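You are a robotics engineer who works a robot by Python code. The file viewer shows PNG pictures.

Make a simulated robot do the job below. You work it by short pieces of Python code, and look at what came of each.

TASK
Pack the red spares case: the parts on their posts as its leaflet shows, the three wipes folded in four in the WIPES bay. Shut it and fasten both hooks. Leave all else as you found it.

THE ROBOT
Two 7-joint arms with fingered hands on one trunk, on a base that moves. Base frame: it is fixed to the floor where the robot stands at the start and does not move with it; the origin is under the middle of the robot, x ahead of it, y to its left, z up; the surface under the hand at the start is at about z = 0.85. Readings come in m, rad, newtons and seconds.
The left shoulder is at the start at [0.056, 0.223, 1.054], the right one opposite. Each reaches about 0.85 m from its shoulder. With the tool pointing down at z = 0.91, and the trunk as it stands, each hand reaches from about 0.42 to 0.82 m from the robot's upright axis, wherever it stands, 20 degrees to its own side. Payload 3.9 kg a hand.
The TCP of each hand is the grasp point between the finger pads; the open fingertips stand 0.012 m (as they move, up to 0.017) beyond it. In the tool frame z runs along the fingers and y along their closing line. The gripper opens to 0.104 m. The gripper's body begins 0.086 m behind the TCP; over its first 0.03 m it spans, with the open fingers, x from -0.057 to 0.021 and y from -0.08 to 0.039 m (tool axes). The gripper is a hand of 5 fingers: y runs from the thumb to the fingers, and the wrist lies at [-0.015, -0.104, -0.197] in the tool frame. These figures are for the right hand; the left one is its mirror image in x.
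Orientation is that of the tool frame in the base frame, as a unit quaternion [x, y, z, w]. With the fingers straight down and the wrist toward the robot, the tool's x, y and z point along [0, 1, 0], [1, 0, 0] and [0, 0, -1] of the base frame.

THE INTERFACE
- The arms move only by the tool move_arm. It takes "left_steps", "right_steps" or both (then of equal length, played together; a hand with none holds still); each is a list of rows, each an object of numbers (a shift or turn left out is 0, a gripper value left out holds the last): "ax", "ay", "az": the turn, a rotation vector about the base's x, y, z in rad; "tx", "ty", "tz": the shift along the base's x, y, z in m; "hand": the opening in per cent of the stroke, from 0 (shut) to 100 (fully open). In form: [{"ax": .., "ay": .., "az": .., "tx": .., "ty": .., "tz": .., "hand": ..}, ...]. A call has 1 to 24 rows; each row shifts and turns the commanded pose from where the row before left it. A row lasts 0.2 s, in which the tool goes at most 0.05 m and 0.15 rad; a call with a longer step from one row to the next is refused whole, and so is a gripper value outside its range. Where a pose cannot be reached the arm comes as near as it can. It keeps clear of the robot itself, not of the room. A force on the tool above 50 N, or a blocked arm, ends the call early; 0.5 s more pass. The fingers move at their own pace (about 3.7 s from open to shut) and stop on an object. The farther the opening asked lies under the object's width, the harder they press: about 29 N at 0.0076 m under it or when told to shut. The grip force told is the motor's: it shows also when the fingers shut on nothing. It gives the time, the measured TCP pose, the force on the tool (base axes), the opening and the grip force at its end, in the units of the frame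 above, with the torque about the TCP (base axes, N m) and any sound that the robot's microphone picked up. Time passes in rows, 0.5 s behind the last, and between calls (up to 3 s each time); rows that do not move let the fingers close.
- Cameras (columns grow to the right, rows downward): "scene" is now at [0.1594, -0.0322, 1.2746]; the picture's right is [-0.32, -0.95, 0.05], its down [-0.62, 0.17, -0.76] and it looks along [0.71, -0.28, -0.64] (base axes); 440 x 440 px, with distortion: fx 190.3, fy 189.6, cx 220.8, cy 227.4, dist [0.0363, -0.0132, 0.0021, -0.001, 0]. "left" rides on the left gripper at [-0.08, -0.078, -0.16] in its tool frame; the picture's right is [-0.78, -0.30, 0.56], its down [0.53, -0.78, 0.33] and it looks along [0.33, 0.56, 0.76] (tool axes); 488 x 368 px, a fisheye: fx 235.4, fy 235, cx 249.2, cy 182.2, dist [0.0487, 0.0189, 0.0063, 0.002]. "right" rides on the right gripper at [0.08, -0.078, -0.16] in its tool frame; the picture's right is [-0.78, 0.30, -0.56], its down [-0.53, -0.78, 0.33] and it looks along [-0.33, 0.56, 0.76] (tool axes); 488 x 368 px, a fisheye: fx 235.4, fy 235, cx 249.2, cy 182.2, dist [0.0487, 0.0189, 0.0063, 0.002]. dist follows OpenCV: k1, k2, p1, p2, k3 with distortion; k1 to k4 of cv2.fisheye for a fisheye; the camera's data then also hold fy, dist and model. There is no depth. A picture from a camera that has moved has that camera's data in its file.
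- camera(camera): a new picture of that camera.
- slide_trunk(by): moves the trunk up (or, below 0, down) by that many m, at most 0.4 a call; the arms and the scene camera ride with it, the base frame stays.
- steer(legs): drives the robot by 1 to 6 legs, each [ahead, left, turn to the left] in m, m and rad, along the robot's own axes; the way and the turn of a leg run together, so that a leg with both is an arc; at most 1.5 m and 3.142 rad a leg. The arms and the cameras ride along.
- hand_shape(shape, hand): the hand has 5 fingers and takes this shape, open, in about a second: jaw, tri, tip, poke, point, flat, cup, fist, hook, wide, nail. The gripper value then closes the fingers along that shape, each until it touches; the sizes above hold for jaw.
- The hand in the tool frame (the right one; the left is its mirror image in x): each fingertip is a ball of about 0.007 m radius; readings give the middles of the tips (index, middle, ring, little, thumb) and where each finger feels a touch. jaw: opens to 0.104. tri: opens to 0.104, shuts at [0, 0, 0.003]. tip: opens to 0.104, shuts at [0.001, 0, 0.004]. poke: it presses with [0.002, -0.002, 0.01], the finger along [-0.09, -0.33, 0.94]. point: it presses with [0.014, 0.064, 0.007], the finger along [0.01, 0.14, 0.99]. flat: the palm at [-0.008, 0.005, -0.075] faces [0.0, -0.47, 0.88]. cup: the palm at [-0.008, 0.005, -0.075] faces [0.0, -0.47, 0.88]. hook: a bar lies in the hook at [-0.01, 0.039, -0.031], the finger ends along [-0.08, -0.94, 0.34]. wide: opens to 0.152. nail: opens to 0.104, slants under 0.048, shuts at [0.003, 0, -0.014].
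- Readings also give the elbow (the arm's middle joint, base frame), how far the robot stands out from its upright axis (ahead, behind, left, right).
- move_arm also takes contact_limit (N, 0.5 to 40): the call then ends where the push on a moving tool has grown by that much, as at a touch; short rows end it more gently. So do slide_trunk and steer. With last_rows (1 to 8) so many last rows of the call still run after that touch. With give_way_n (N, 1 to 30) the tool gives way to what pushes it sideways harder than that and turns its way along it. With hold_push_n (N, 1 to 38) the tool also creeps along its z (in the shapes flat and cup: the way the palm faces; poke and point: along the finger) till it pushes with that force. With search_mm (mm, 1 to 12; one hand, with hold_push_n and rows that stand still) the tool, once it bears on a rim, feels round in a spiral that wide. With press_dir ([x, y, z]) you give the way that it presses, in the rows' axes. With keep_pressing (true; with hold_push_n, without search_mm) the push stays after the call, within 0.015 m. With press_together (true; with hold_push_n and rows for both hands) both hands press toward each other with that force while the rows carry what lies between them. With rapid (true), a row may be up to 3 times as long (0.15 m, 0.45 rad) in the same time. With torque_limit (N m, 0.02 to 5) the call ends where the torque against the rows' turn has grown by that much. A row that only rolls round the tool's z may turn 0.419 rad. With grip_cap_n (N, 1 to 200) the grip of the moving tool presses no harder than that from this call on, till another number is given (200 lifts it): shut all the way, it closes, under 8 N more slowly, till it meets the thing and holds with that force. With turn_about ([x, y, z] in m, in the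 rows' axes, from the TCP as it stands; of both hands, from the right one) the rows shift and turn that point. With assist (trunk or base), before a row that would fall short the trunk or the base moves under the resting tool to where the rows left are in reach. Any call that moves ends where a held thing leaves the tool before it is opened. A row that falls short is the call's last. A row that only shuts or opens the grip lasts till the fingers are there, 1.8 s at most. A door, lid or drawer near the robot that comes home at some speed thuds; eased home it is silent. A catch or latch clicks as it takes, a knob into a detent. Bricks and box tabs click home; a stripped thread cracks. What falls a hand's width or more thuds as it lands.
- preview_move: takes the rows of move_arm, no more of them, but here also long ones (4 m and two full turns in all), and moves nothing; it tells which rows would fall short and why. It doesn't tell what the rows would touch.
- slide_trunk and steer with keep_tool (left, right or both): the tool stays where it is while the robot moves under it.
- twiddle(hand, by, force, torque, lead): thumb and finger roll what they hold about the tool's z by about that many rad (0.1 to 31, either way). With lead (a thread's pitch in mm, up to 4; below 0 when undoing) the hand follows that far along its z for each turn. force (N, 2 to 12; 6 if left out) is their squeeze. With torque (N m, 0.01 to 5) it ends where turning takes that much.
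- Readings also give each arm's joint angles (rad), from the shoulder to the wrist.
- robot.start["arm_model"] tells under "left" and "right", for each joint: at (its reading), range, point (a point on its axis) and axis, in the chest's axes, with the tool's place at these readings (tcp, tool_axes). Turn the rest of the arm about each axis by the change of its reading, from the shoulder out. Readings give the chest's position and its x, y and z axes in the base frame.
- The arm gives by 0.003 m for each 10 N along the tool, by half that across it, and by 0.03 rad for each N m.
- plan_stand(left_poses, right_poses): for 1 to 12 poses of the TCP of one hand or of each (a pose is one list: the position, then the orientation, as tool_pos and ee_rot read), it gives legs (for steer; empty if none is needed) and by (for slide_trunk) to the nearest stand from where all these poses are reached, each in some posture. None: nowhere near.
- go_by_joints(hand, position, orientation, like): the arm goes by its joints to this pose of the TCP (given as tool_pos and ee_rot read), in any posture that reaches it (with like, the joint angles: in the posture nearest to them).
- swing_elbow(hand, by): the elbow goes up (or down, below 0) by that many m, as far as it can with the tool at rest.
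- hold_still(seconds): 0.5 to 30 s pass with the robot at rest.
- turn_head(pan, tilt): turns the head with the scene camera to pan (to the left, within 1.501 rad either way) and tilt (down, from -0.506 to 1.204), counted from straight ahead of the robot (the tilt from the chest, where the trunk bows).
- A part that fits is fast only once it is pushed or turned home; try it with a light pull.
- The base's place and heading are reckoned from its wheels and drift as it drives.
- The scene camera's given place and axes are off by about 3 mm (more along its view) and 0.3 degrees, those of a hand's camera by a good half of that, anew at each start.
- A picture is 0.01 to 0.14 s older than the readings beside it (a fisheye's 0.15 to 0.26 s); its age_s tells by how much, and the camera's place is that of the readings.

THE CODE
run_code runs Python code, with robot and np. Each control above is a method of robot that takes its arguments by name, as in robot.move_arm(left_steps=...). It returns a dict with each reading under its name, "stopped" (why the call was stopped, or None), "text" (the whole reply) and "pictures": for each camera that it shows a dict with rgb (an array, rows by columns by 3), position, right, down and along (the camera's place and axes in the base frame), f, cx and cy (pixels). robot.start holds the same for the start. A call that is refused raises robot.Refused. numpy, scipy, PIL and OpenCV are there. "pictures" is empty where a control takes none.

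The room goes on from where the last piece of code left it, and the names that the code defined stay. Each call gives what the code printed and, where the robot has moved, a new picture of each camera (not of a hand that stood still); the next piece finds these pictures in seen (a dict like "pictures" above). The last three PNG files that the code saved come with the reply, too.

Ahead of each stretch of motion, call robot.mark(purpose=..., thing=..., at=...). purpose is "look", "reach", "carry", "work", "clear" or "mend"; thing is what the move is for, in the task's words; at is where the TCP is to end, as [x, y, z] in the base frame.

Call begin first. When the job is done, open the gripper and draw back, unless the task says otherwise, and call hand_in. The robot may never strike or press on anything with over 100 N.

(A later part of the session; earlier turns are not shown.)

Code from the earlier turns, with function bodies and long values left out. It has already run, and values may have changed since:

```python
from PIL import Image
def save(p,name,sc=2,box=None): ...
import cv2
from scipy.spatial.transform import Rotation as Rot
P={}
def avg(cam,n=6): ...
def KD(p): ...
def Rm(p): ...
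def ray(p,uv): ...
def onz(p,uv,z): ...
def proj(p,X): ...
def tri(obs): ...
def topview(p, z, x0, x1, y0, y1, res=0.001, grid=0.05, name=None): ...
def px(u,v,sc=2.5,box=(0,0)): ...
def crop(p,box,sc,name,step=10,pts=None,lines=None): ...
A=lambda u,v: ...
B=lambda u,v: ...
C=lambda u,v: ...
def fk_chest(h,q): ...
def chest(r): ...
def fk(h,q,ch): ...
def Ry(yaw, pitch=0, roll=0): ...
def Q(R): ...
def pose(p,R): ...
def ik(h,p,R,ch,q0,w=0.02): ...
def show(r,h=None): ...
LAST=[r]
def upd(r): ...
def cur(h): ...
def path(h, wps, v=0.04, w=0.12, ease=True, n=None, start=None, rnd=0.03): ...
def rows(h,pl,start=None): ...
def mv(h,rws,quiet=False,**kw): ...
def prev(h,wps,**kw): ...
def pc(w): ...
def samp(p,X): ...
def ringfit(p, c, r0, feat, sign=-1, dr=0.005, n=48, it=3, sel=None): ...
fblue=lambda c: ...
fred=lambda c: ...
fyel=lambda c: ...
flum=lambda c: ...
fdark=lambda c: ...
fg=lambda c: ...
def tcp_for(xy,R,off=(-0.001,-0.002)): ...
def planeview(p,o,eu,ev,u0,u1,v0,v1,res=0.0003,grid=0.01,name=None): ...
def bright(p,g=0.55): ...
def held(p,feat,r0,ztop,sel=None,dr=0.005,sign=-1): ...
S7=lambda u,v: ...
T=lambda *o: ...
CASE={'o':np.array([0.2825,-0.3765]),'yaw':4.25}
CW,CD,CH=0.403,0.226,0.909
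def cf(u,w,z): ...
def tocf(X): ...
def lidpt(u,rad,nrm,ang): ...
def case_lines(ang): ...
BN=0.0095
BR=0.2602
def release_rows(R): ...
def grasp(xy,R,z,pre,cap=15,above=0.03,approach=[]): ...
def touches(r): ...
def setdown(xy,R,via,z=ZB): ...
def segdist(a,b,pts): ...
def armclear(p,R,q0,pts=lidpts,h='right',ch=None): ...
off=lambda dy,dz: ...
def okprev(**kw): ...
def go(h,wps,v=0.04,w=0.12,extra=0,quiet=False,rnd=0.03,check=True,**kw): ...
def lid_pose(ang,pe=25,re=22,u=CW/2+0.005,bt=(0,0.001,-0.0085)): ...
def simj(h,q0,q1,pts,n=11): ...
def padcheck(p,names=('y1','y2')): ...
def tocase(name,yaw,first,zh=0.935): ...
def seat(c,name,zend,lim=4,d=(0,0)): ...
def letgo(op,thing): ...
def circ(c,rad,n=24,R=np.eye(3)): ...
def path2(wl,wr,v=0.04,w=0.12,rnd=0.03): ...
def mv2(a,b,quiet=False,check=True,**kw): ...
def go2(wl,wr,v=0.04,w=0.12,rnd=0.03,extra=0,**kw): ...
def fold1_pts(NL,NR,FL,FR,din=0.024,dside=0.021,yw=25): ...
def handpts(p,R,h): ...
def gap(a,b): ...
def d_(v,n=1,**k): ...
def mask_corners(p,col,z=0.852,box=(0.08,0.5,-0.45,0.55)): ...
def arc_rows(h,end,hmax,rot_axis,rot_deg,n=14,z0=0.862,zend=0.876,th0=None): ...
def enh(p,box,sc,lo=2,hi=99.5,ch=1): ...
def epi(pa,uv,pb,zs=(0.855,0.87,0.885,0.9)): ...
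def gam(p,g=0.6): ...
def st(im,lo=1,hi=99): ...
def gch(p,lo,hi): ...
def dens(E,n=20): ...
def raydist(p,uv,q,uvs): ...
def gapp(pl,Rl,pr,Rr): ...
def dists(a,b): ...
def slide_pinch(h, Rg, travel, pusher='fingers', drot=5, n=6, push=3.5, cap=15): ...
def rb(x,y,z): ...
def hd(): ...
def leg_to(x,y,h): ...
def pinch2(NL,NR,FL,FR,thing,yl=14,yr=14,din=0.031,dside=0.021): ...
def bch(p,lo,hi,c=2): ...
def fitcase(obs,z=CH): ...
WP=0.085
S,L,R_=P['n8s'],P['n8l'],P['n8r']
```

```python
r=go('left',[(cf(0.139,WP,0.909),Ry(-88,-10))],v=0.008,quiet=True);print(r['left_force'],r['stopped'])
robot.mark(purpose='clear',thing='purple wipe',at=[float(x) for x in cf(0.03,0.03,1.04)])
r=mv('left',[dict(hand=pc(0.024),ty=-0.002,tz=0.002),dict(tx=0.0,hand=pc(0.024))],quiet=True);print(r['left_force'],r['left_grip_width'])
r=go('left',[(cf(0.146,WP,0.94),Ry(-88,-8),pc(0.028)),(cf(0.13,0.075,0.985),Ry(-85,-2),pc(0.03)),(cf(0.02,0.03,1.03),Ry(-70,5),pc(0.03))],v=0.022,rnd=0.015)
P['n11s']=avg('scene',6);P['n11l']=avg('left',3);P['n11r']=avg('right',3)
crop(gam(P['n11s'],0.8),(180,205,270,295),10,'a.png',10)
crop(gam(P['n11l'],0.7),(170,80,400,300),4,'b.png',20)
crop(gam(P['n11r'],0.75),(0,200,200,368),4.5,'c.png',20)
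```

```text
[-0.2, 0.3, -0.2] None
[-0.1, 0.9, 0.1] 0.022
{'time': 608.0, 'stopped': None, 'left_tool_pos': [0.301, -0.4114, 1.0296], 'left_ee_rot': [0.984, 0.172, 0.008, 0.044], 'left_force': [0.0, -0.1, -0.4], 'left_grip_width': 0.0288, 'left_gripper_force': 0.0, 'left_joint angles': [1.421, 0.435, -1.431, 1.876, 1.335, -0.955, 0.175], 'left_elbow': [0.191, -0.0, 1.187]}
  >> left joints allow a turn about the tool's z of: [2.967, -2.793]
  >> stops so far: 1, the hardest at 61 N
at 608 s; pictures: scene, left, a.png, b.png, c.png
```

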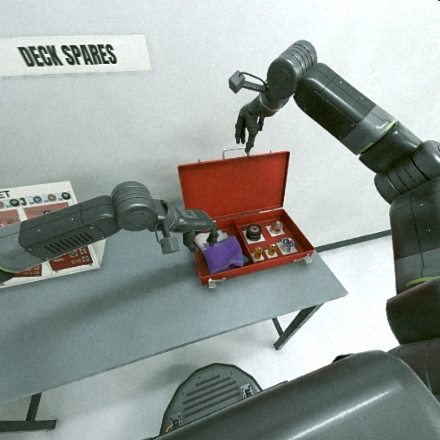

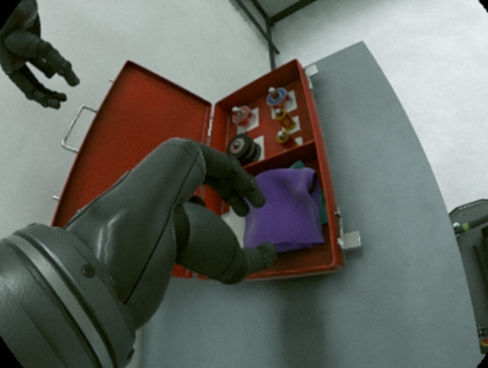

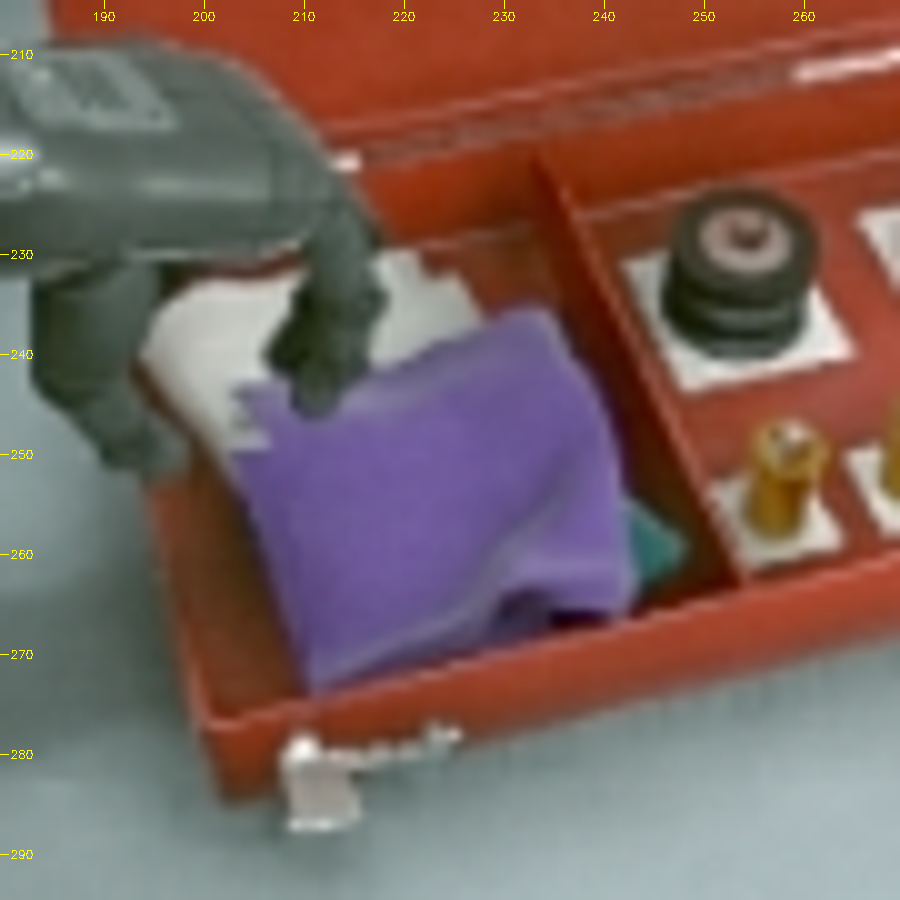

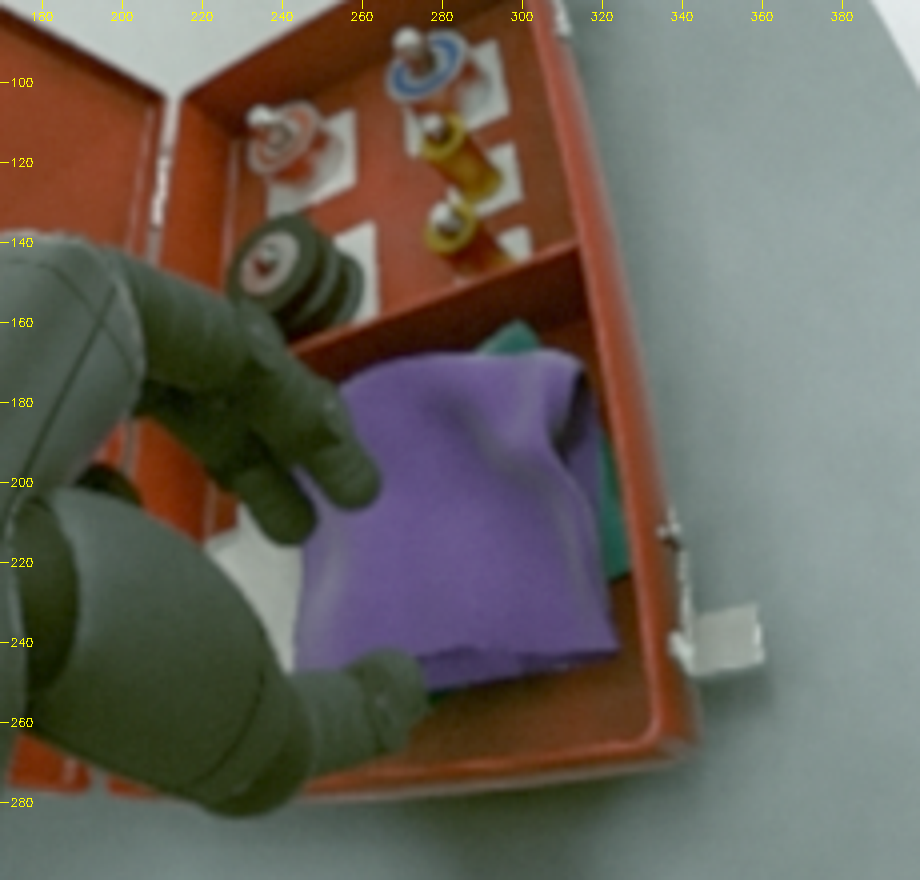

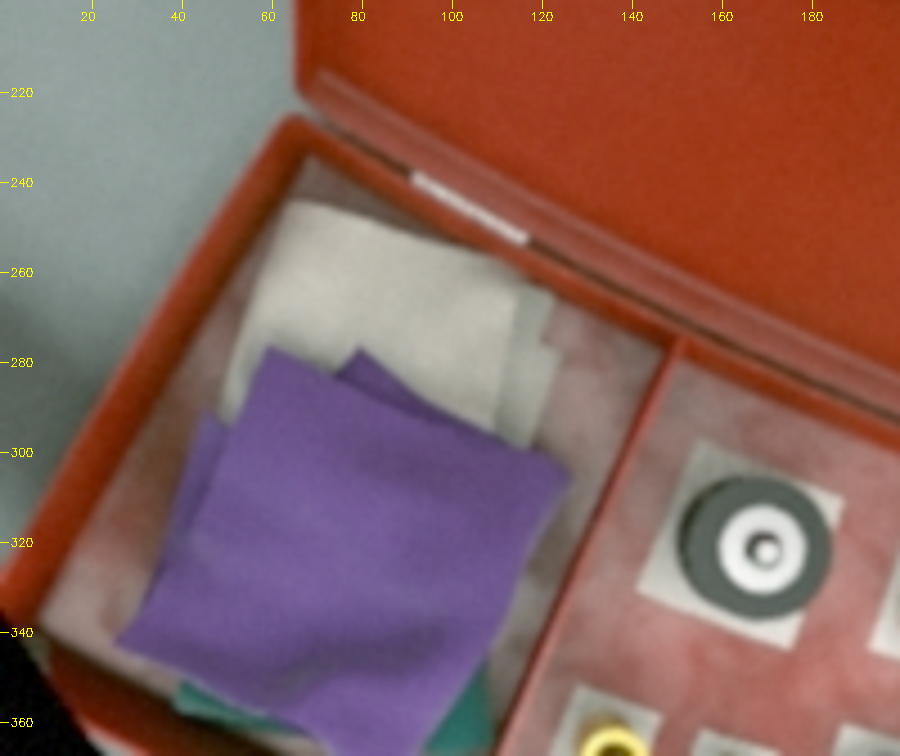

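```python
S,L,R_=P['n11s'],P['n11l'],P['n11r']
print('buckle',tocf(tri([(S,(231,261.5)),(L,(308,190))])[0]),'nearright',tocf(tri([(S,(242.5,265.5)),(L,(315,170))])[0]))
def sheet(items,name,W=330,cols=3):
    ims=[]
    for k,c,rad,g in items:
        p=P[k] if isinstance(k,str) else k
        im=crop(gam(p,g),(int(c[0]-rad),int(c[1]-rad),int(c[0]+rad),int(c[1]+rad)),W/(2*rad),None,10)
        im=cv2.resize(im,(W,W));cv2.putText(im,str(k) if isinstance(k,str) else '',(W-70,W-8),0,0.5,(255,255,255),1);ims.append(im)
    while len(ims)%cols: ims.append(np.zeros_like(ims[0]))
    Image.fromarray(np.vstack([np.hstack(ims[i:i+cols]) for i in range(0,len(ims),cols)])).save(name)
it=[]
for k in ['n3r','n7r','n8l','n9l','n10l','n11l']:
    c=proj(P[k],[cf(0.045,-0.012,0.885)])[0];it.append((k,c,40 if k=='n10l' else 32,0.9))
sheet(it,'a.png',W=400)
ims=[cv2.resize(P[k]['rgb'],(488,368)) for k in ['r17','r19','r7','r8','l7','l_r','r_q','r_s']]
Image.fromarray(np.vstack([np.hstack(ims[:2]),np.hstack(ims[2:4])])).resize((1464,1104)).save('b.png')
Image.fromarray(np.vstack([np.hstack(ims[4:6]),np.hstack(ims[6:8])])).resize((1464,1104)).save('c.png')
```

```text
buckle [0.103  0.025  0.9142] nearright [0.1429 0.0168 0.8898]
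at 608 s; pictures: a.png, b.png, c.png
```

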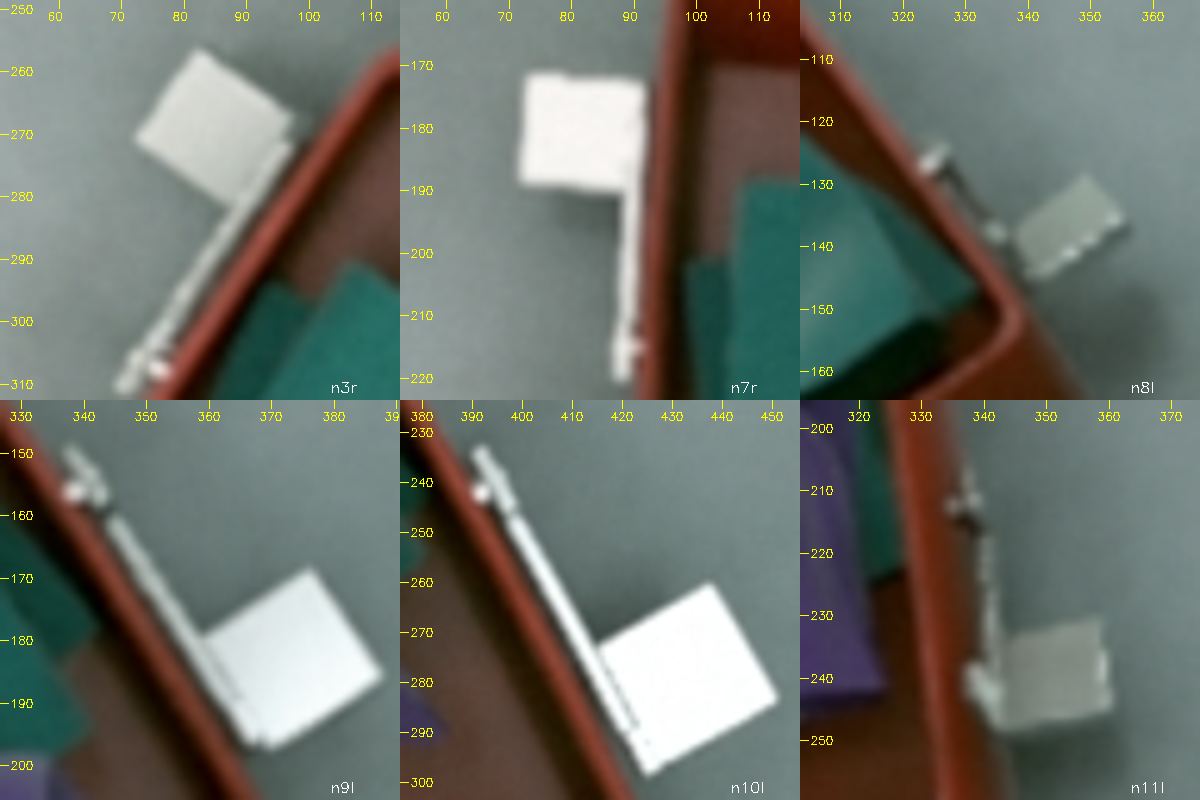

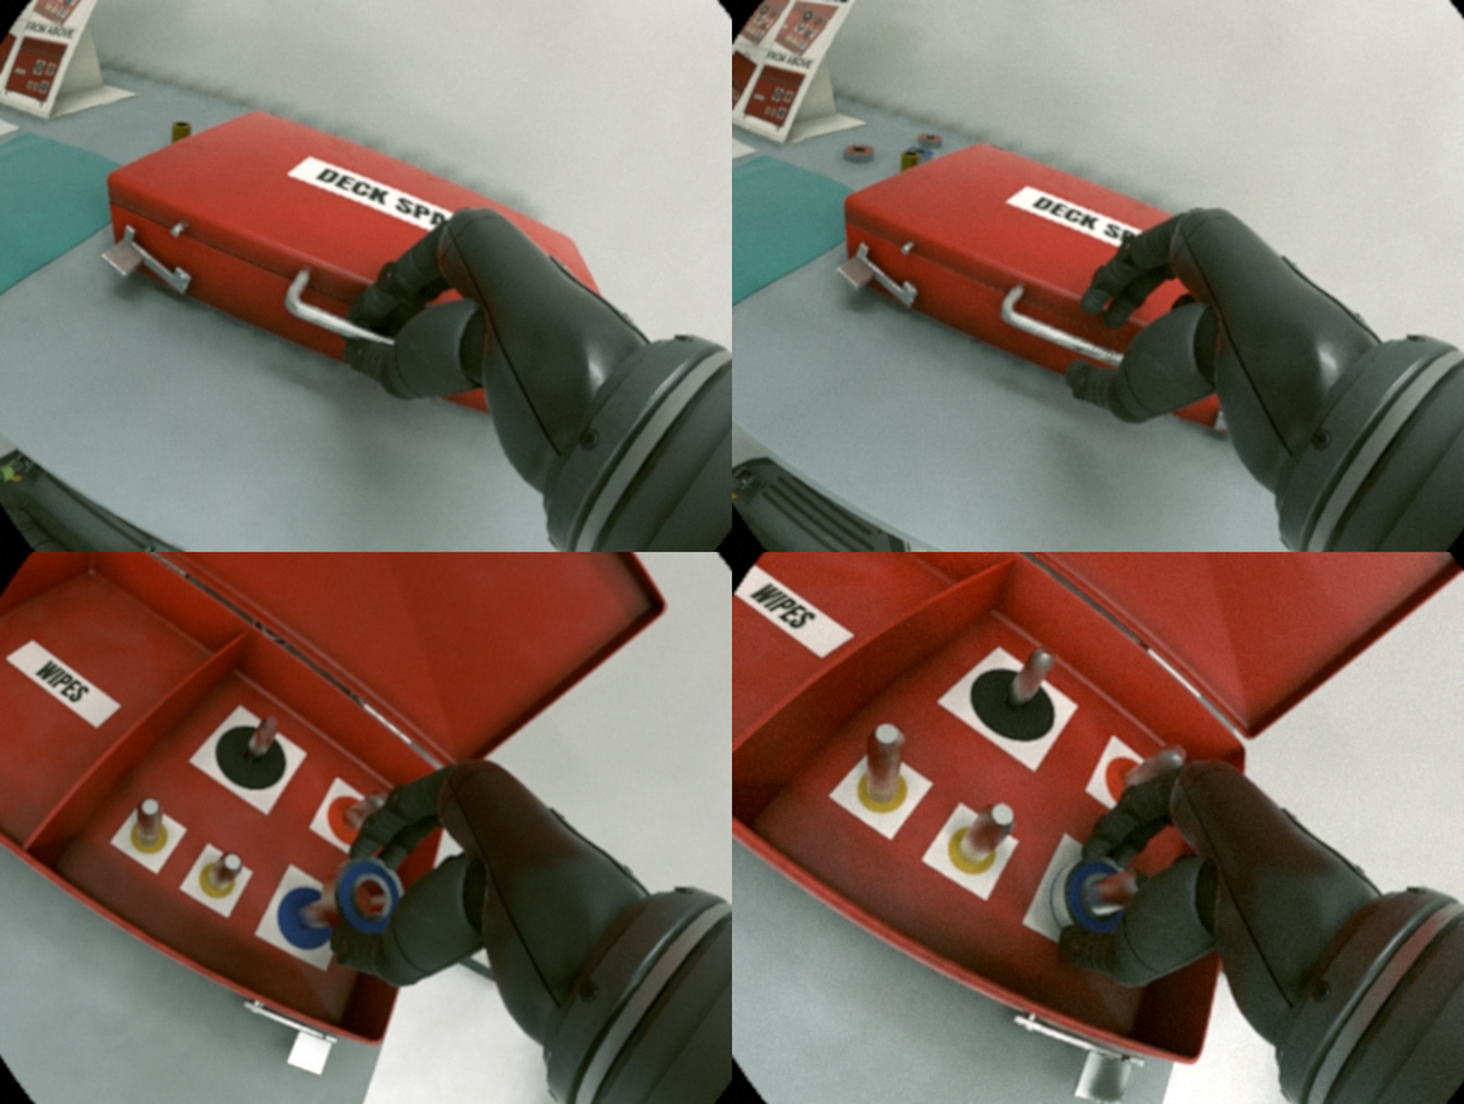

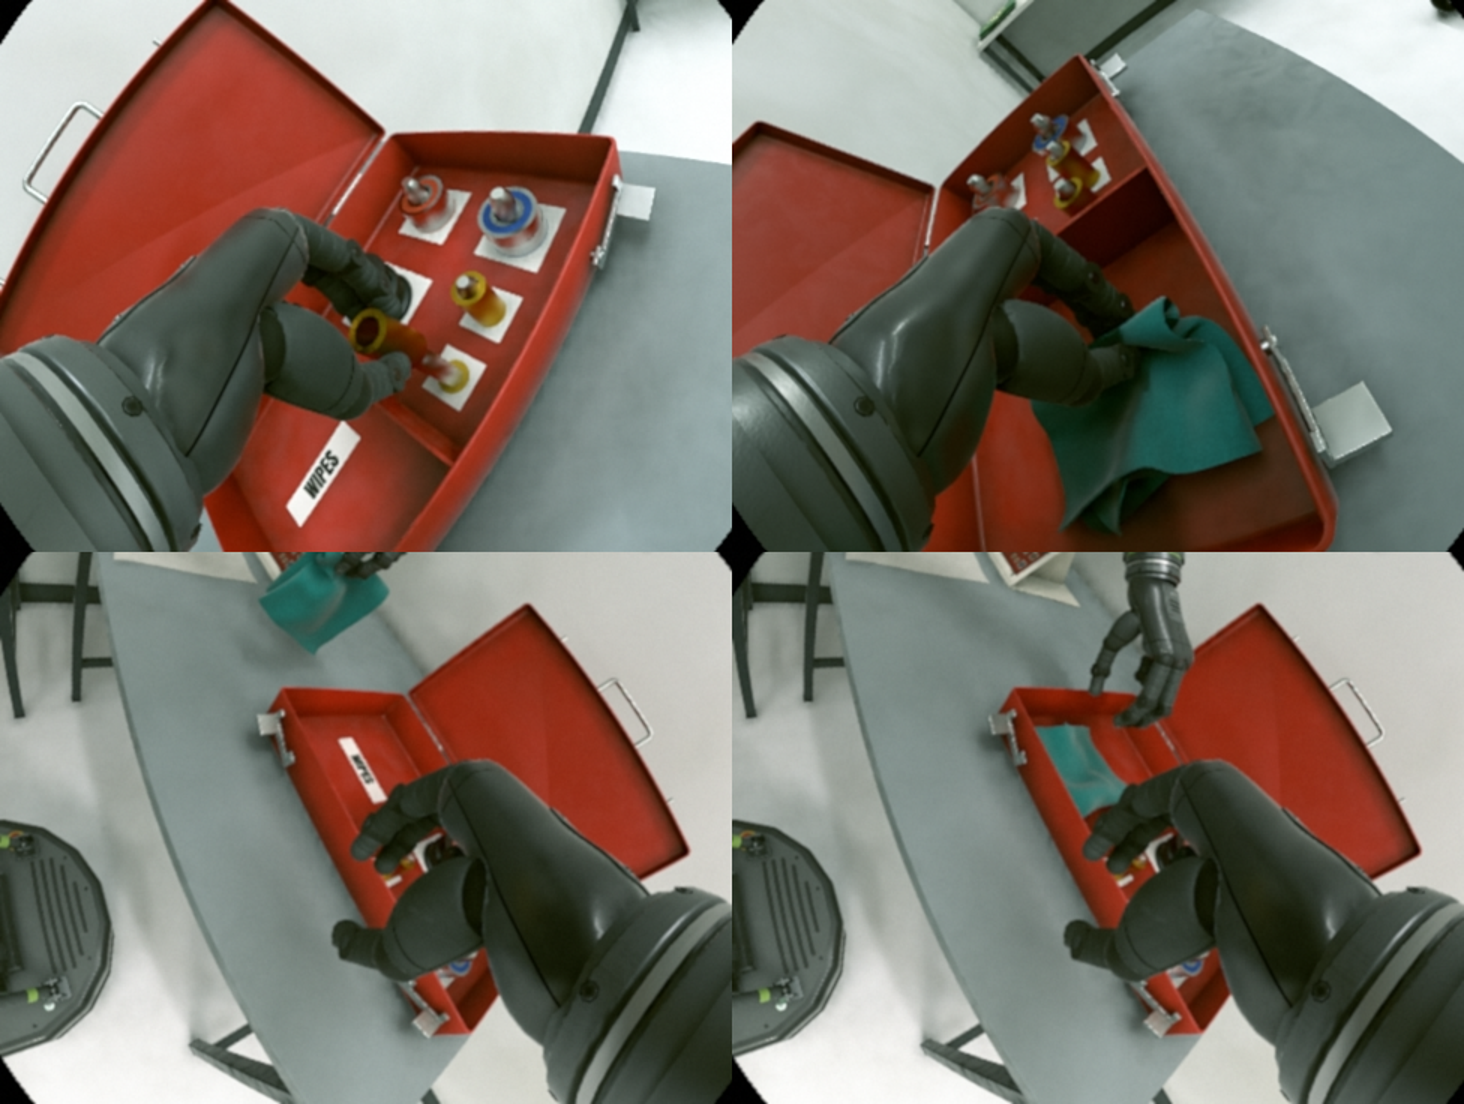

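```python
sheet([('r17',(100,172),36,0.8),('r19',(96,184),32,0.8)],'a.png',W=720,cols=2)
# tab corners: outer-far(OU: away from wall, outer end), inner(OI), base outer (BO), base inner (BI)
T=dict(OU=[('n3r',(82.3,256.8)),('n7r',(73,171.3)),('n9l',(387.5,185.5)),('n10l',(450.7,283.5)),('n11l',(360.5,245))],
 OI=[('n3r',(72.2,270.7)),('n7r',(71.8,188.8)),('n9l',(376.3,168.5)),('n10l',(437.5,260)),('n11l',(358.5,230.5))],
 BO=[('n3r',(97.7,267.3)),('n7r',(91.7,172.2)),('n9l',(369,197.5)),('n10l',(425,298.5)),('n11l',(342.5,248.5))],
 piv=[('n3r',(76,307.5)),('n7r',(90.5,215)),('n9l',(338.5,156.3)),('n10l',(392,242)),('n11l',(335,212))],
 tail=[('n3r',(70,311)),('n7r',(88,220.3)),('n9l',(337.5,149.3)),('n10l',(391.3,233.5)),('n11l',(337.5,206.5))])
for n,o in T.items():
    q,e=tri([(P[k],uv) for k,uv in o]);print(n,np.round(tocf(q),4),np.round(np.array(e),1).tolist())
    q,e=tri([(P[k],uv) for k,uv in o[2:]]);print('   L only',np.round(tocf(q),4))
    q,e=tri([(P[k],uv) for k,uv in o[:2]]);print('   R only',np.round(tocf(q),4))
```

```text
OU [ 0.02   -0.03    0.8894] [[0.6, -2.6], [0.8, -0.2], [-0.3, 0.2], [0.0, -2.3], [-0.8, -1.2]]
   L only [ 0.0187 -0.0302  0.8882]
   R only [ 0.0228 -0.0292  0.8963]
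OI [ 0.0402 -0.0301  0.8821] [[0.8, -2.0], [0.7, -0.7], [-0.5, 0.1], [-0.3, -2.1], [-0.2, -1.1]]
   L only [ 0.0391 -0.0301  0.8819]
   R only [ 0.0424 -0.0298  0.8862]
BO [ 0.0196 -0.0072  0.8903] [[1.5, -1.5], [-0.3, -0.1], [-0.4, 0.6], [0.8, -2.5], [-0.8, -1.0]]
   L only [ 0.0186 -0.0071  0.8891]
   R only [ 0.0219 -0.0069  0.8961]
piv [ 0.0725 -0.0035  0.882 ] [[0.2, -1.9], [0.8, -0.8], [-0.5, 0.1], [-0.8, -1.5], [0.1, -1.0]]
   L only [ 0.0715 -0.0035  0.8822]
   R only [ 0.0741 -0.0035  0.8849]
tail [ 0.0794 -0.0069  0.8811] [[0.4, -2.2], [0.4, -0.7], [-0.4, -0.1], [-0.7, -2.2], [-0.6, -0.6]]
   L only [ 0.0783 -0.0071  0.8812]
   R only [ 0.081  -0.0066  0.8853]
at 608 s; pictures: a.png
```

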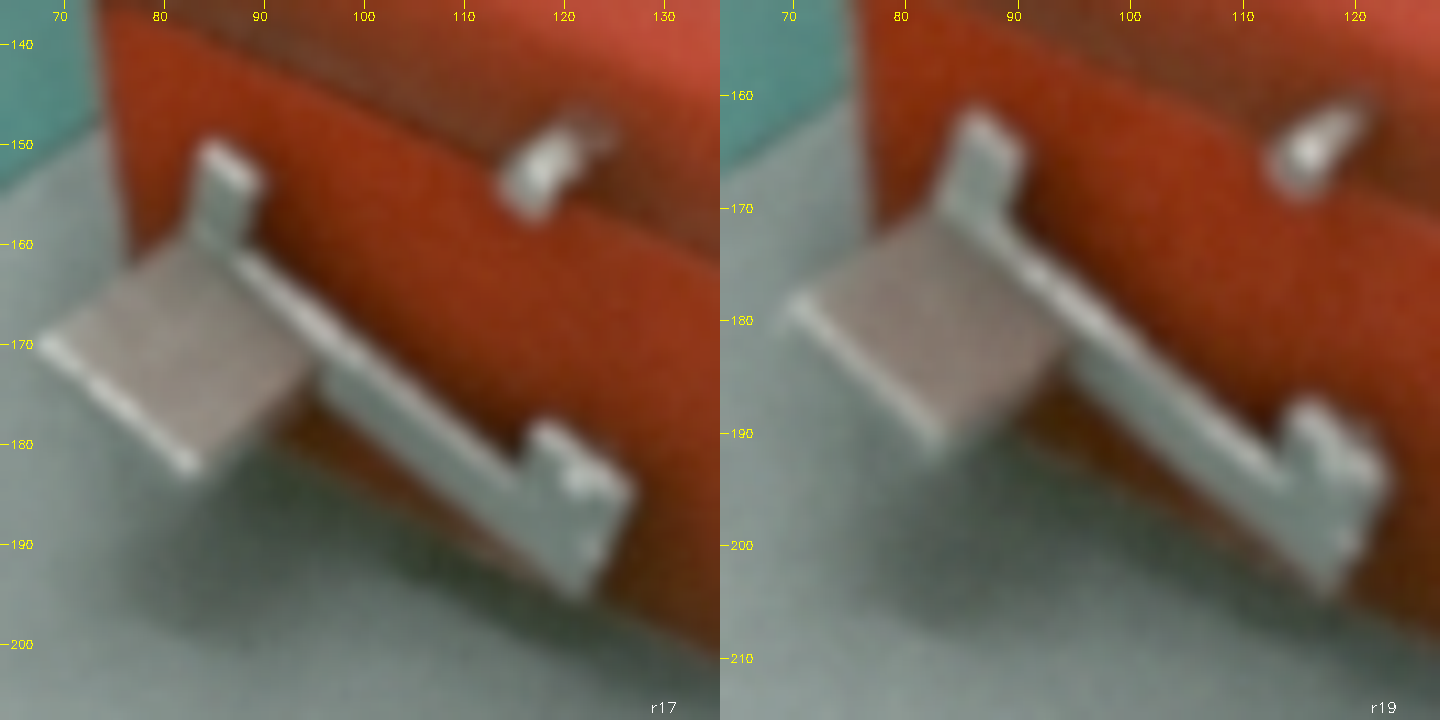

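```python
def bar(u,ang=103): return lidpt(u,BR,BN,ang)
ims=[]
for k,rad in (('n11r',48),('n11l',48),('n8l',40),('n7s',22)):
    p=P[k];c=proj(p,[bar(CW/2)])[0]
    ims.append(cv2.resize(crop(gam(p,1.0),(int(c[0]-rad),int(c[1]-rad),int(c[0]+rad),int(c[1]+rad)),560/(2*rad),None,10,pts=[bar(CW/2-0.043),bar(CW/2),bar(CW/2+0.043)]),(560,560)))
Image.fromarray(np.vstack([np.hstack(ims[:2]),np.hstack(ims[2:])])).save('a.png')
print(LAST[0]['text'])
```

```text
time: 608.0
left_tool_pos: [0.301, -0.4114, 1.0296]
left_ee_rot: [0.984, 0.172, 0.008, 0.044]
left_force: [0.0, -0.1, -0.4]
left_torque: [-0.01, 0.0, 0.01]
left_grip_width: 0.0288
left_gripper_force: 0.0
left_shape: tri
left_fingertips: [[-0.0088, 0.0225, 0.004], [0.0093, 0.0232, 0.0042], [0.0254, -0.0075, -0.0545], [0.0361, -0.0083, -0.0622], [-0.0001, -0.0236, 0.0038]]
left_joint angles: [1.421, 0.435, -1.431, 1.876, 1.335, -0.955, 0.175]
left_elbow: [0.191, -0.0, 1.187]
right_tool_pos: [0.52, -0.5884, 1.2005]
right_ee_rot: [0.692, 0.719, 0.064, 0.0]
right_force: [-0.1, -0.8, 0.2]
right_torque: [0.1, 0.05, 0.05]
right_grip_width: 0.04
right_gripper_force: 0.0
right_shape: tri
right_fingertips: [[0.009, 0.0272, 0.0031], [-0.009, 0.0271, 0.0048], [-0.0245, -0.0074, -0.056], [-0.0374, -0.0075, -0.0615], [-0.0005, -0.0283, 0.0026]]
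right_joint angles: [1.672, 0.794, -1.215, 1.438, 1.196, -1.356, 0.661]
right_elbow: [0.176, -0.789, 1.261]
left joints allow a turn about the tool's z of: [2.967, -2.793]
trunk travel left (down, up): [-0.346, 0.045]
robot x, y, heading: [-0.1027, -0.3583, 0.059]
stands out: [0.67, 0.34, 0.4, 0.52]
chest position: [-0.1282, -0.3636, 1.2318]
chest axes: [[0.9983, 0.0579, -0.0106], [-0.0579, 0.9983, 0.0011], [0.0106, -0.0005, 0.9999]]
head pan, tilt: [-0.298, 0.799]
stops so far: 1, the hardest at 61 N
at 608 s; pictures: a.png
```

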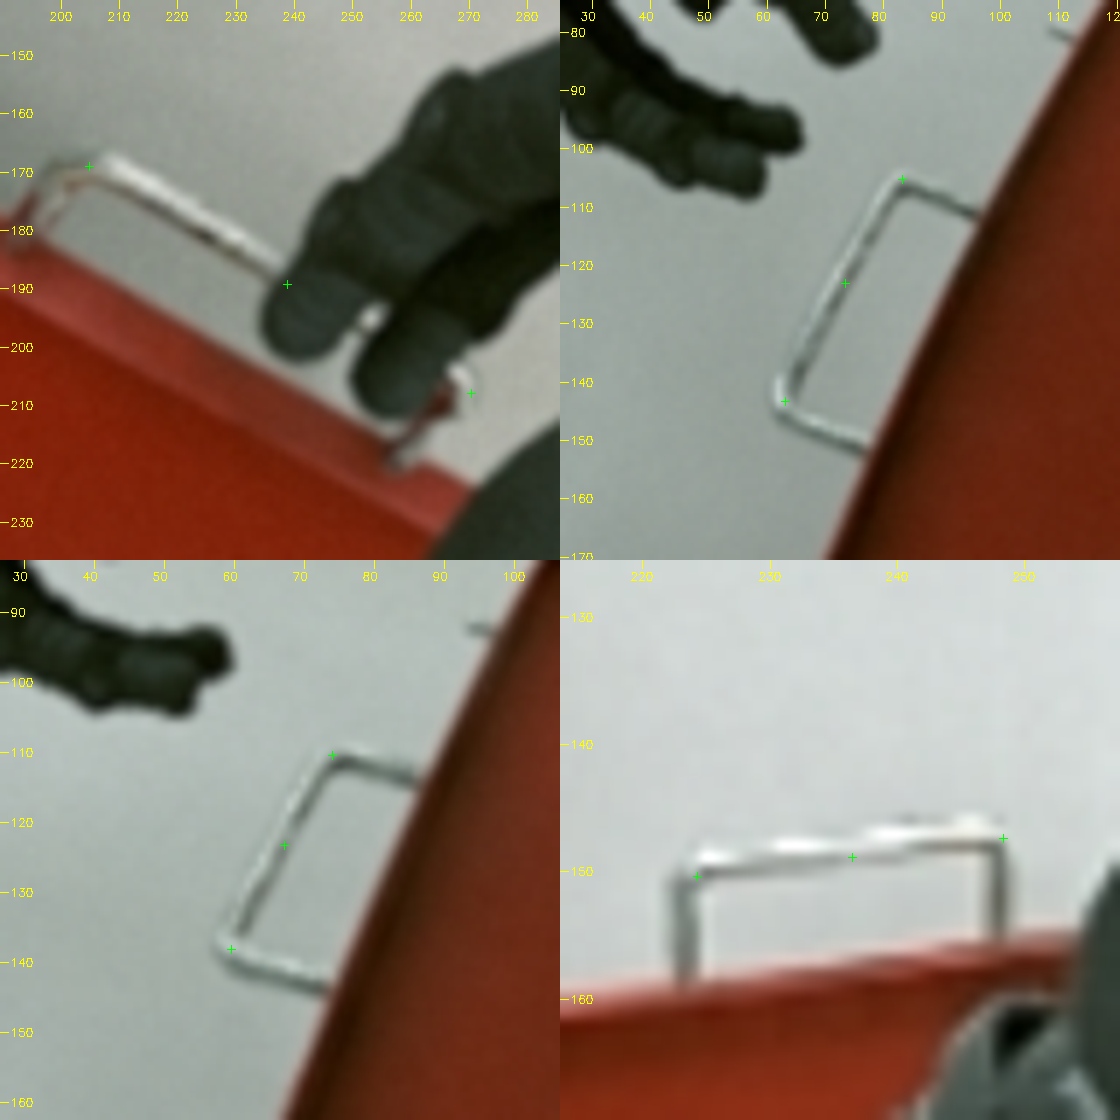

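```python
def prevposes(h,poses,start=None):
    return robot.preview_move(**{h+'_steps':rows(h,[(p,R,None) for p,R in poses],start)})['text']
for pe,re in ((25,22),(25,30),(22,30),(25,15)):
    ps=[lid_pose(a,pe,re) for a in (103,90,75,60,45,30,20,10,5,0.2)]
    p,R=ps[-1];wr=p+R@[-0.015,-0.104,-0.197]
    print(pe,re,np.round(wr,3),prevposes('right',ps+[(p-R[:,2]*0.025,R),(p-R[:,2]*0.025+[0,-0.03,0.03],R)]))
def hookR(h,lean=45,pitch=10,dyaw=0):
    s=1 if h=='left' else -1
    return Rot.from_euler('z',CASE['yaw']+s*dyaw,degrees=True).as_matrix()@Rot.from_euler('y',-lean,degrees=True).as_matrix()@Ry(-90*s,pitch)
def hk(h,u,w,z): return cf(u if h=='left' else CW-u,w,z)
for h in ('left','right'):
  for lean,pitch,dy in ((45,10,0),(45,0,0),(35,10,0),(45,10,-15)):
    R=hookR(h,lean,pitch,dy);th=R@[0,-0.034,0.003]
    ps=[(hk(h,-0.06,-0.05,0.95)-th,R),(hk(h,0,-0.02,0.872)-th,R),(hk(h,0.021,-0.02,0.87)-th,R),(hk(h,0.035,-0.02,0.905)-th,R),(hk(h,0.056,-0.02,0.921)-th,R)]
    m=1 if h=='right' else -1
    print(h,lean,pitch,dy,'wrist',np.round(ps[2][0]+R@[-0.015*m,-0.104,-0.197],3),'cam',np.round(ps[2][0]+R@[0.08*m,-0.078,-0.16],3),prevposes(h,ps))
```

```text
25 22 [ 0.086 -0.69   1.03 ] every row is in reach
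right fingertips at the last pose, as now bent (base frame): [[0.267, -0.625, 0.975], [0.27, -0.642, 0.969], [0.22, -0.681, 1.0], [0.219, -0.694, 1.001], [0.218, -0.637, 0.95]]
25 30 [ 0.093 -0.713  1.017] every row is in reach
right fingertips at the last pose, as now bent (base frame): [[0.266, -0.628, 0.976], [0.271, -0.643, 0.968], [0.223, -0.689, 0.993], [0.223, -0.702, 0.992], [0.219, -0.639, 0.949]]
22 30 [ 0.098 -0.712  1.026] every row is in reach
right fingertips at the last pose, as now bent (base frame): [[0.267, -0.628, 0.975], [0.271, -0.643, 0.966], [0.225, -0.689, 0.995], [0.225, -0.702, 0.993], [0.218, -0.639, 0.95]]
25 15 [ 0.082 -0.669  1.038] right hand would fall short: row 6, 7, 8, 9 (row 6: joint 4 at its end (1 is at the shoulder); short by 0.012 m and 0.017 rad; another posture of the arm reaches the last pose; with assist the robot looks for a place from which the rows are in reach)
right fingertips at the last pose, as now bent (base frame): [[0.267, -0.624, 0.975], [0.269, -0.641, 0.971], [0.217, -0.674, 1.005], [0.215, -0.687, 1.007], [0.218, -0.635, 0.95]]
left 45 10 0 wrist [ 0.128 -0.315  1.011] cam [ 0.084 -0.348  0.922] every row is in reach
left fingertips at the last pose, as now bent (base frame): [[0.242, -0.505, 0.921], [0.254, -0.506, 0.934], [0.227, -0.467, 0.983], [0.23, -0.465, 0.995], [0.251, -0.461, 0.923]]
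left 45 0 0 wrist [ 0.118 -0.349  1.022] cam [ 0.078 -0.376  0.929] every row is in reach
left fingertips at the last pose, as now bent (base frame): [[0.249, -0.506, 0.914], [0.261, -0.506, 0.927], [0.23, -0.477, 0.98], [0.233, -0.476, 0.993], [0.253, -0.461, 0.921]]
left 35 10 0 wrist [ 0.154 -0.314  1.03 ] cam [ 0.096 -0.348  0.949] every row is in reach
left fingertips at the last pose, as now bent (base frame): [[0.242, -0.505, 0.923], [0.256, -0.506, 0.934], [0.238, -0.467, 0.986], [0.243, -0.464, 0.998], [0.252, -0.461, 0.923]]
left 45 10 -15 wrist [ 0.158 -0.286  1.011] cam [ 0.107 -0.307  0.922] every row is in reach
left fingertips at the last pose, as now bent (base frame): [[0.228, -0.501, 0.921], [0.24, -0.504, 0.934], [0.223, -0.46, 0.983], [0.227, -0.458, 0.995], [0.249, -0.46, 0.923]]
right 45 10 0 wrist [ 0.147 -0.883  1.011] cam [ 0.101 -0.852  0.922] every row is in reach
right fingertips at the last pose, as now bent (base frame): [[0.247, -0.68, 0.922], [0.259, -0.68, 0.935], [0.234, -0.724, 0.984], [0.239, -0.726, 0.996], [0.261, -0.734, 0.923]]
right 45 0 0 wrist [ 0.135 -0.85   1.022] cam [ 0.093 -0.825  0.929] every row is in reach
right fingertips at the last pose, as now bent (base frame): [[0.254, -0.679, 0.914], [0.267, -0.679, 0.927], [0.237, -0.713, 0.981], [0.241, -0.714, 0.994], [0.262, -0.734, 0.922]]
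right 35 10 0 wrist [ 0.173 -0.882  1.03 ] cam [ 0.113 -0.852  0.949] every row is in reach
right fingertips at the last pose, as now bent (base frame): [[0.247, -0.68, 0.924], [0.262, -0.679, 0.934], [0.246, -0.724, 0.987], [0.252, -0.726, 0.999], [0.262, -0.734, 0.923]]
right 45 10 -15 wrist [ 0.179 -0.909  1.011] cam [ 0.127 -0.892  0.922] every row is in reach
right fingertips at the last pose, as now bent (base frame): [[0.232, -0.686, 0.922], [0.244, -0.682, 0.935], [0.231, -0.732, 0.984], [0.236, -0.732, 0.996], [0.26, -0.734, 0.923]]
at 608 s; pictures: scene
```

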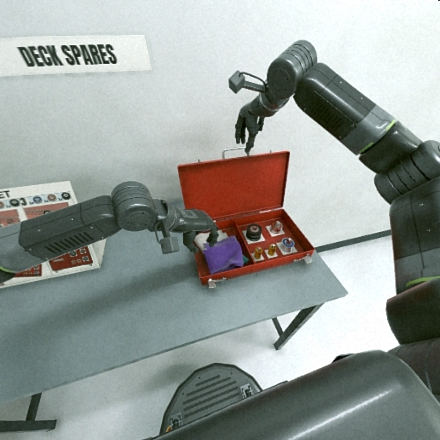

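```python
ph,Rh=lid_pose(103)
RL=hookR('left',45,10);thL=RL@[0,-0.034,0.003]
robot.mark(purpose='reach',thing='lid handle (right hand); left hook (left hand)',at=[float(x) for x in ph])
r=upd(robot.hand_shape(shape='tip',hand='left'))
a,b=path2([(cf(-0.045,-0.045,1.005),hookR('left',25,8),pc(0.055)),(hk('left',-0.065,-0.045,0.915)-thL,RL,pc(0.055))],[(ph+[-0.003,0,0.042],Rh,pc(0.04)),(ph+[0,0,0.0],Rh,pc(0.04))],v=0.02,w=0.11,rnd=0.015)
g=gap(a,b);print(len(a),g);assert g.min()>0.01
r=mv2(a,b)
print(r['left_fingertips'],r['right_fingertips'])
P['n12s']=avg('scene',6);P['n12l']=avg('left',3);P['n12r']=avg('right',3)
crop(gam(P['n12s'],0.8),(130,215,260,315),7,'a.png',10)
crop(gam(P['n12l'],0.8),(100,60,400,320),3.4,'b.png',20,pts=[cf(0.019,-0.03,0.888),cf(0.0395,-0.03,0.882),cf(0.0715,-0.009,0.877)])
crop(gam(P['n12r'],0.75),(140,140,340,320),4.5,'c.png',20,pts=[bar(CW/2-0.043),bar(CW/2),bar(CW/2+0.043)])
```

```text
11 [0.238 0.26  0.284 0.31  0.338 0.361 0.377 0.39  0.403 0.412 0.417]
{'time': 612.1, 'stopped': None, 'left_tool_pos': [0.2176, -0.3627, 0.9218], 'left_ee_rot': [0.92, -0.017, 0.384, 0.074], 'left_force': [0.1, 0.4, -0.3], 'left_grip_width': 0.0544, 'left_gripper_force': 0.1, 'left_joint angles': [0.88, 0.716, -1.597, 2.353, 0.054, -0.798, 0.014], 'left_elbow': [0.084, 0.074, 1.062], 'right_tool_pos': [0.5786, -0.5875, 1.1527], 'right_ee_rot': [0.692, 0.72, 0.059, -0.001], 'right_force': [0.0, -0.5, 0.5], 'right_grip_width': 0.04, 'right_gripper_force': 0.1, 'right_joint angles': [1.621, 0.668, -1.262, 1.168, 1.178, -1.211, 0.539], 'right_elbow': [0.201, -0.755, 1.247]}
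  >> left joints allow a turn about the tool's z of: [2.618, -1.396]
  >> right joints allow a turn about the tool's z of: [1.396, -1.047]
  >> stops so far: 1, the hardest at 61 N
[[-0.0013, 0.0336, 0.0042], [0.0084, -0.004, -0.0476], [0.0254, -0.0075, -0.0545], [0.0366, -0.0081, -0.0607], [-0.0004, -0.0345, 0.0035]] [[0.009, 0.0272, 0.0031], [-0.009, 0.0271, 0.0048], [-0.0245, -0.0074, -0.056], [-0.0374, -0.0075, -0.0615], [-0.0005, -0.0283, 0.0026]]
at 612 s; pictures: scene, right, left, a.png, b.png, c.png
```

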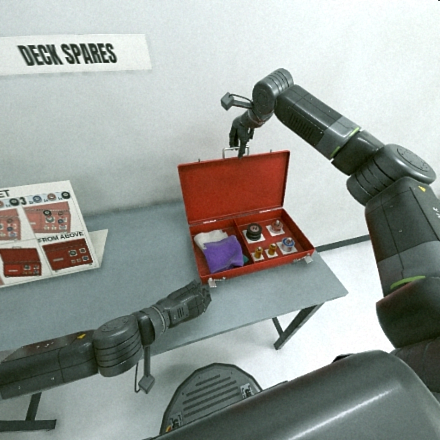

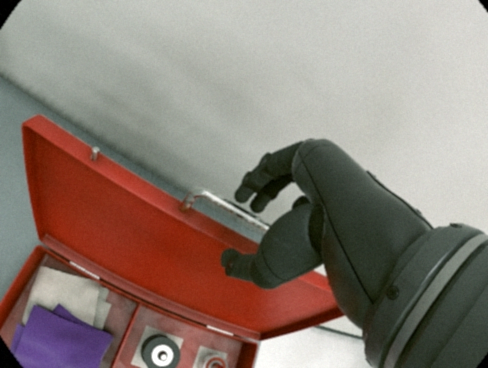

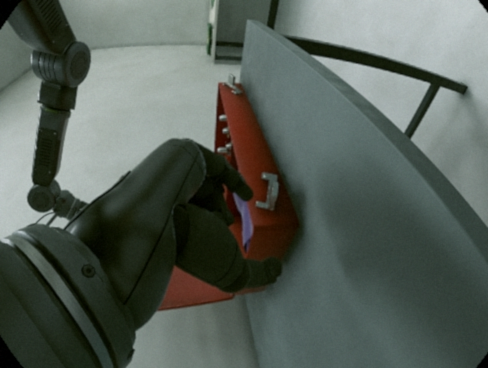

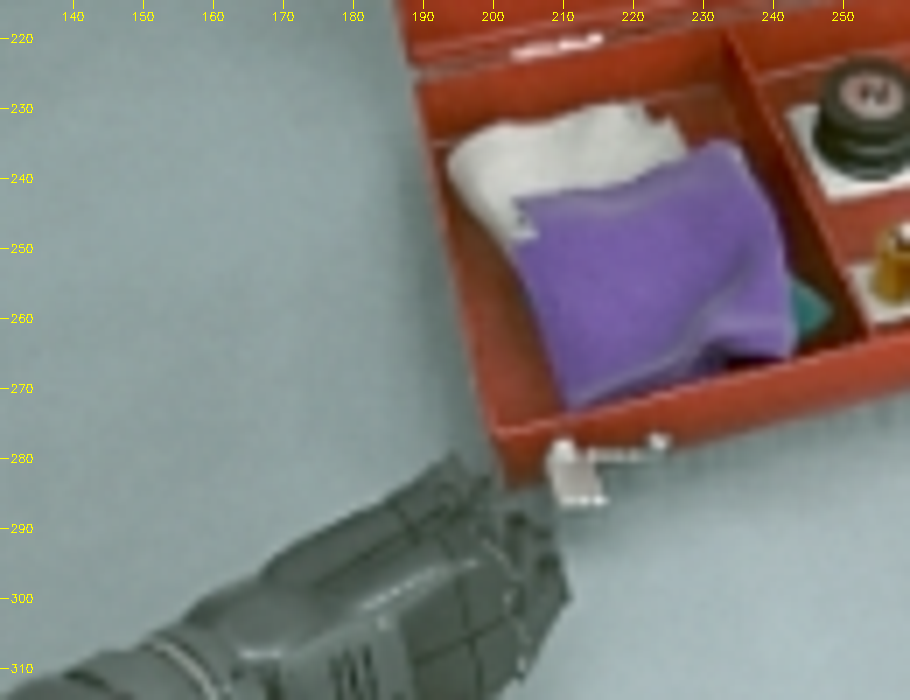

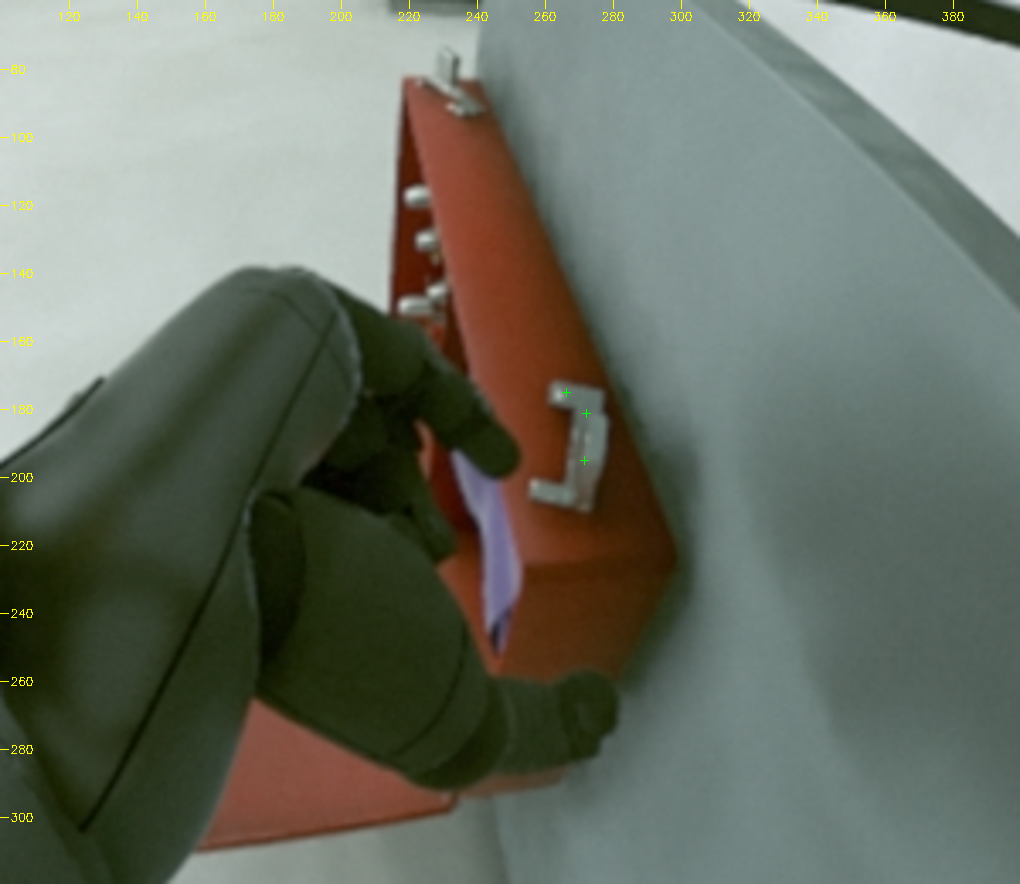

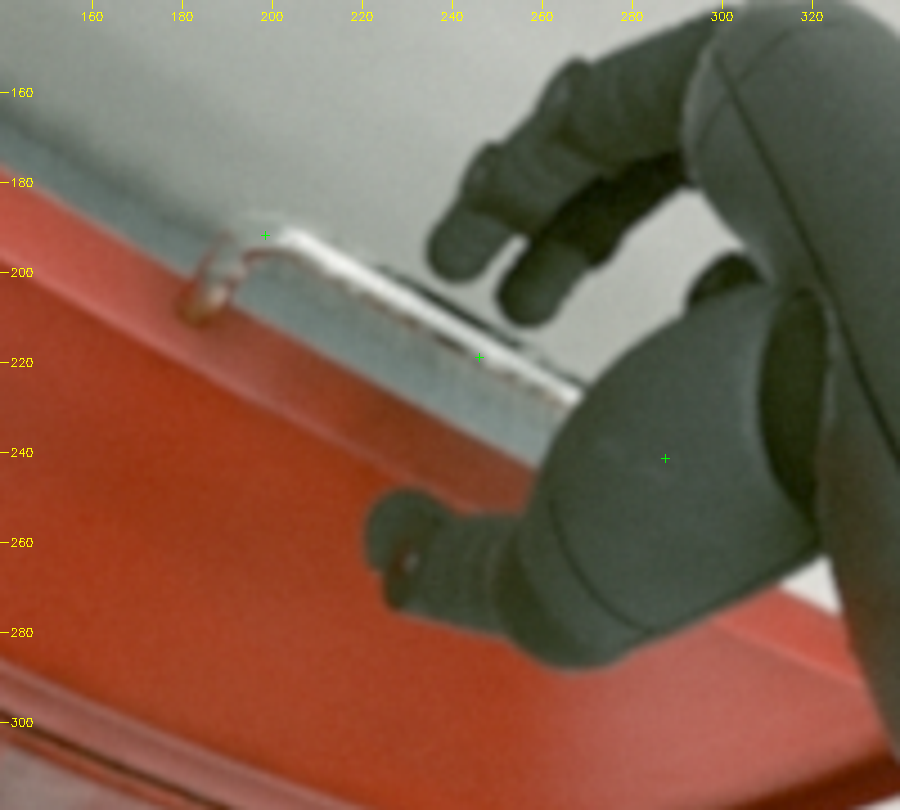

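```python
robot.mark(purpose='work',thing='lid of the red spares case: shut it',at=[float(x) for x in lid_pose(0.2,25,24)[0]])
r=upd(robot.move_arm(right_steps=[dict(hand=0.0)],grip_cap_n=12));print(r['right_force'],r['right_grip_width'],r['right_gripper_force'],r['right_fingertips'])
angs=[101.5,98,93,87,80.5,74,67.5,61,54.5,48,41.5,35,29,23.5,18.5,14,10.5,7.5,5.5]
rw=rows('right',[(*lid_pose(a,25,24),None) for a in angs]);okprev(right_steps=rw)
print(gap([{}]*len(rw),rw).min())
r=mv('right',rw)
P['n13s']=avg('scene',4);P['n13l']=avg('left',3);P['n13r']=avg('right',3)
crop(gam(P['n13l'],0.8),(100,40,400,320),3.2,'b.png',20)
crop(gam(P['n13r'],0.8),(20,60,340,330),3,'c.png',20,lines=case_lines(5.5))
```

```text
[0.8, -0.3, 0.4] 0.0 12.2 [[0.0089, 0.0059, 0.0027], [-0.0091, 0.0012, 0.0031], [-0.0253, -0.006, -0.0638], [-0.0369, -0.0069, -0.0688], [0.0011, -0.0026, 0.0007]]
0.183
{'time': 619.7, 'stopped': None, 'right_tool_pos': [0.2544, -0.5971, 0.9382], 'right_ee_rot': [0.637, 0.717, 0.284, 0.0], 'right_force': [-1.3, -1.3, -3.0], 'right_grip_width': 0.0, 'right_gripper_force': 11.8, 'right_joint angles': [0.867, 1.574, -1.686, 2.396, -0.644, -0.606, 2.279], 'right_elbow': [-0.046, -0.909, 1.219]}
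  >> right_touch: [-, -, -, -, [0.001, -0.001, -0.0016]]
  >> right joints allow a turn about the tool's z of: [0.349, -0.349]
  >> stops so far: 1, the hardest at 61 N
at 620 s; pictures: scene, right, b.png, c.png
```

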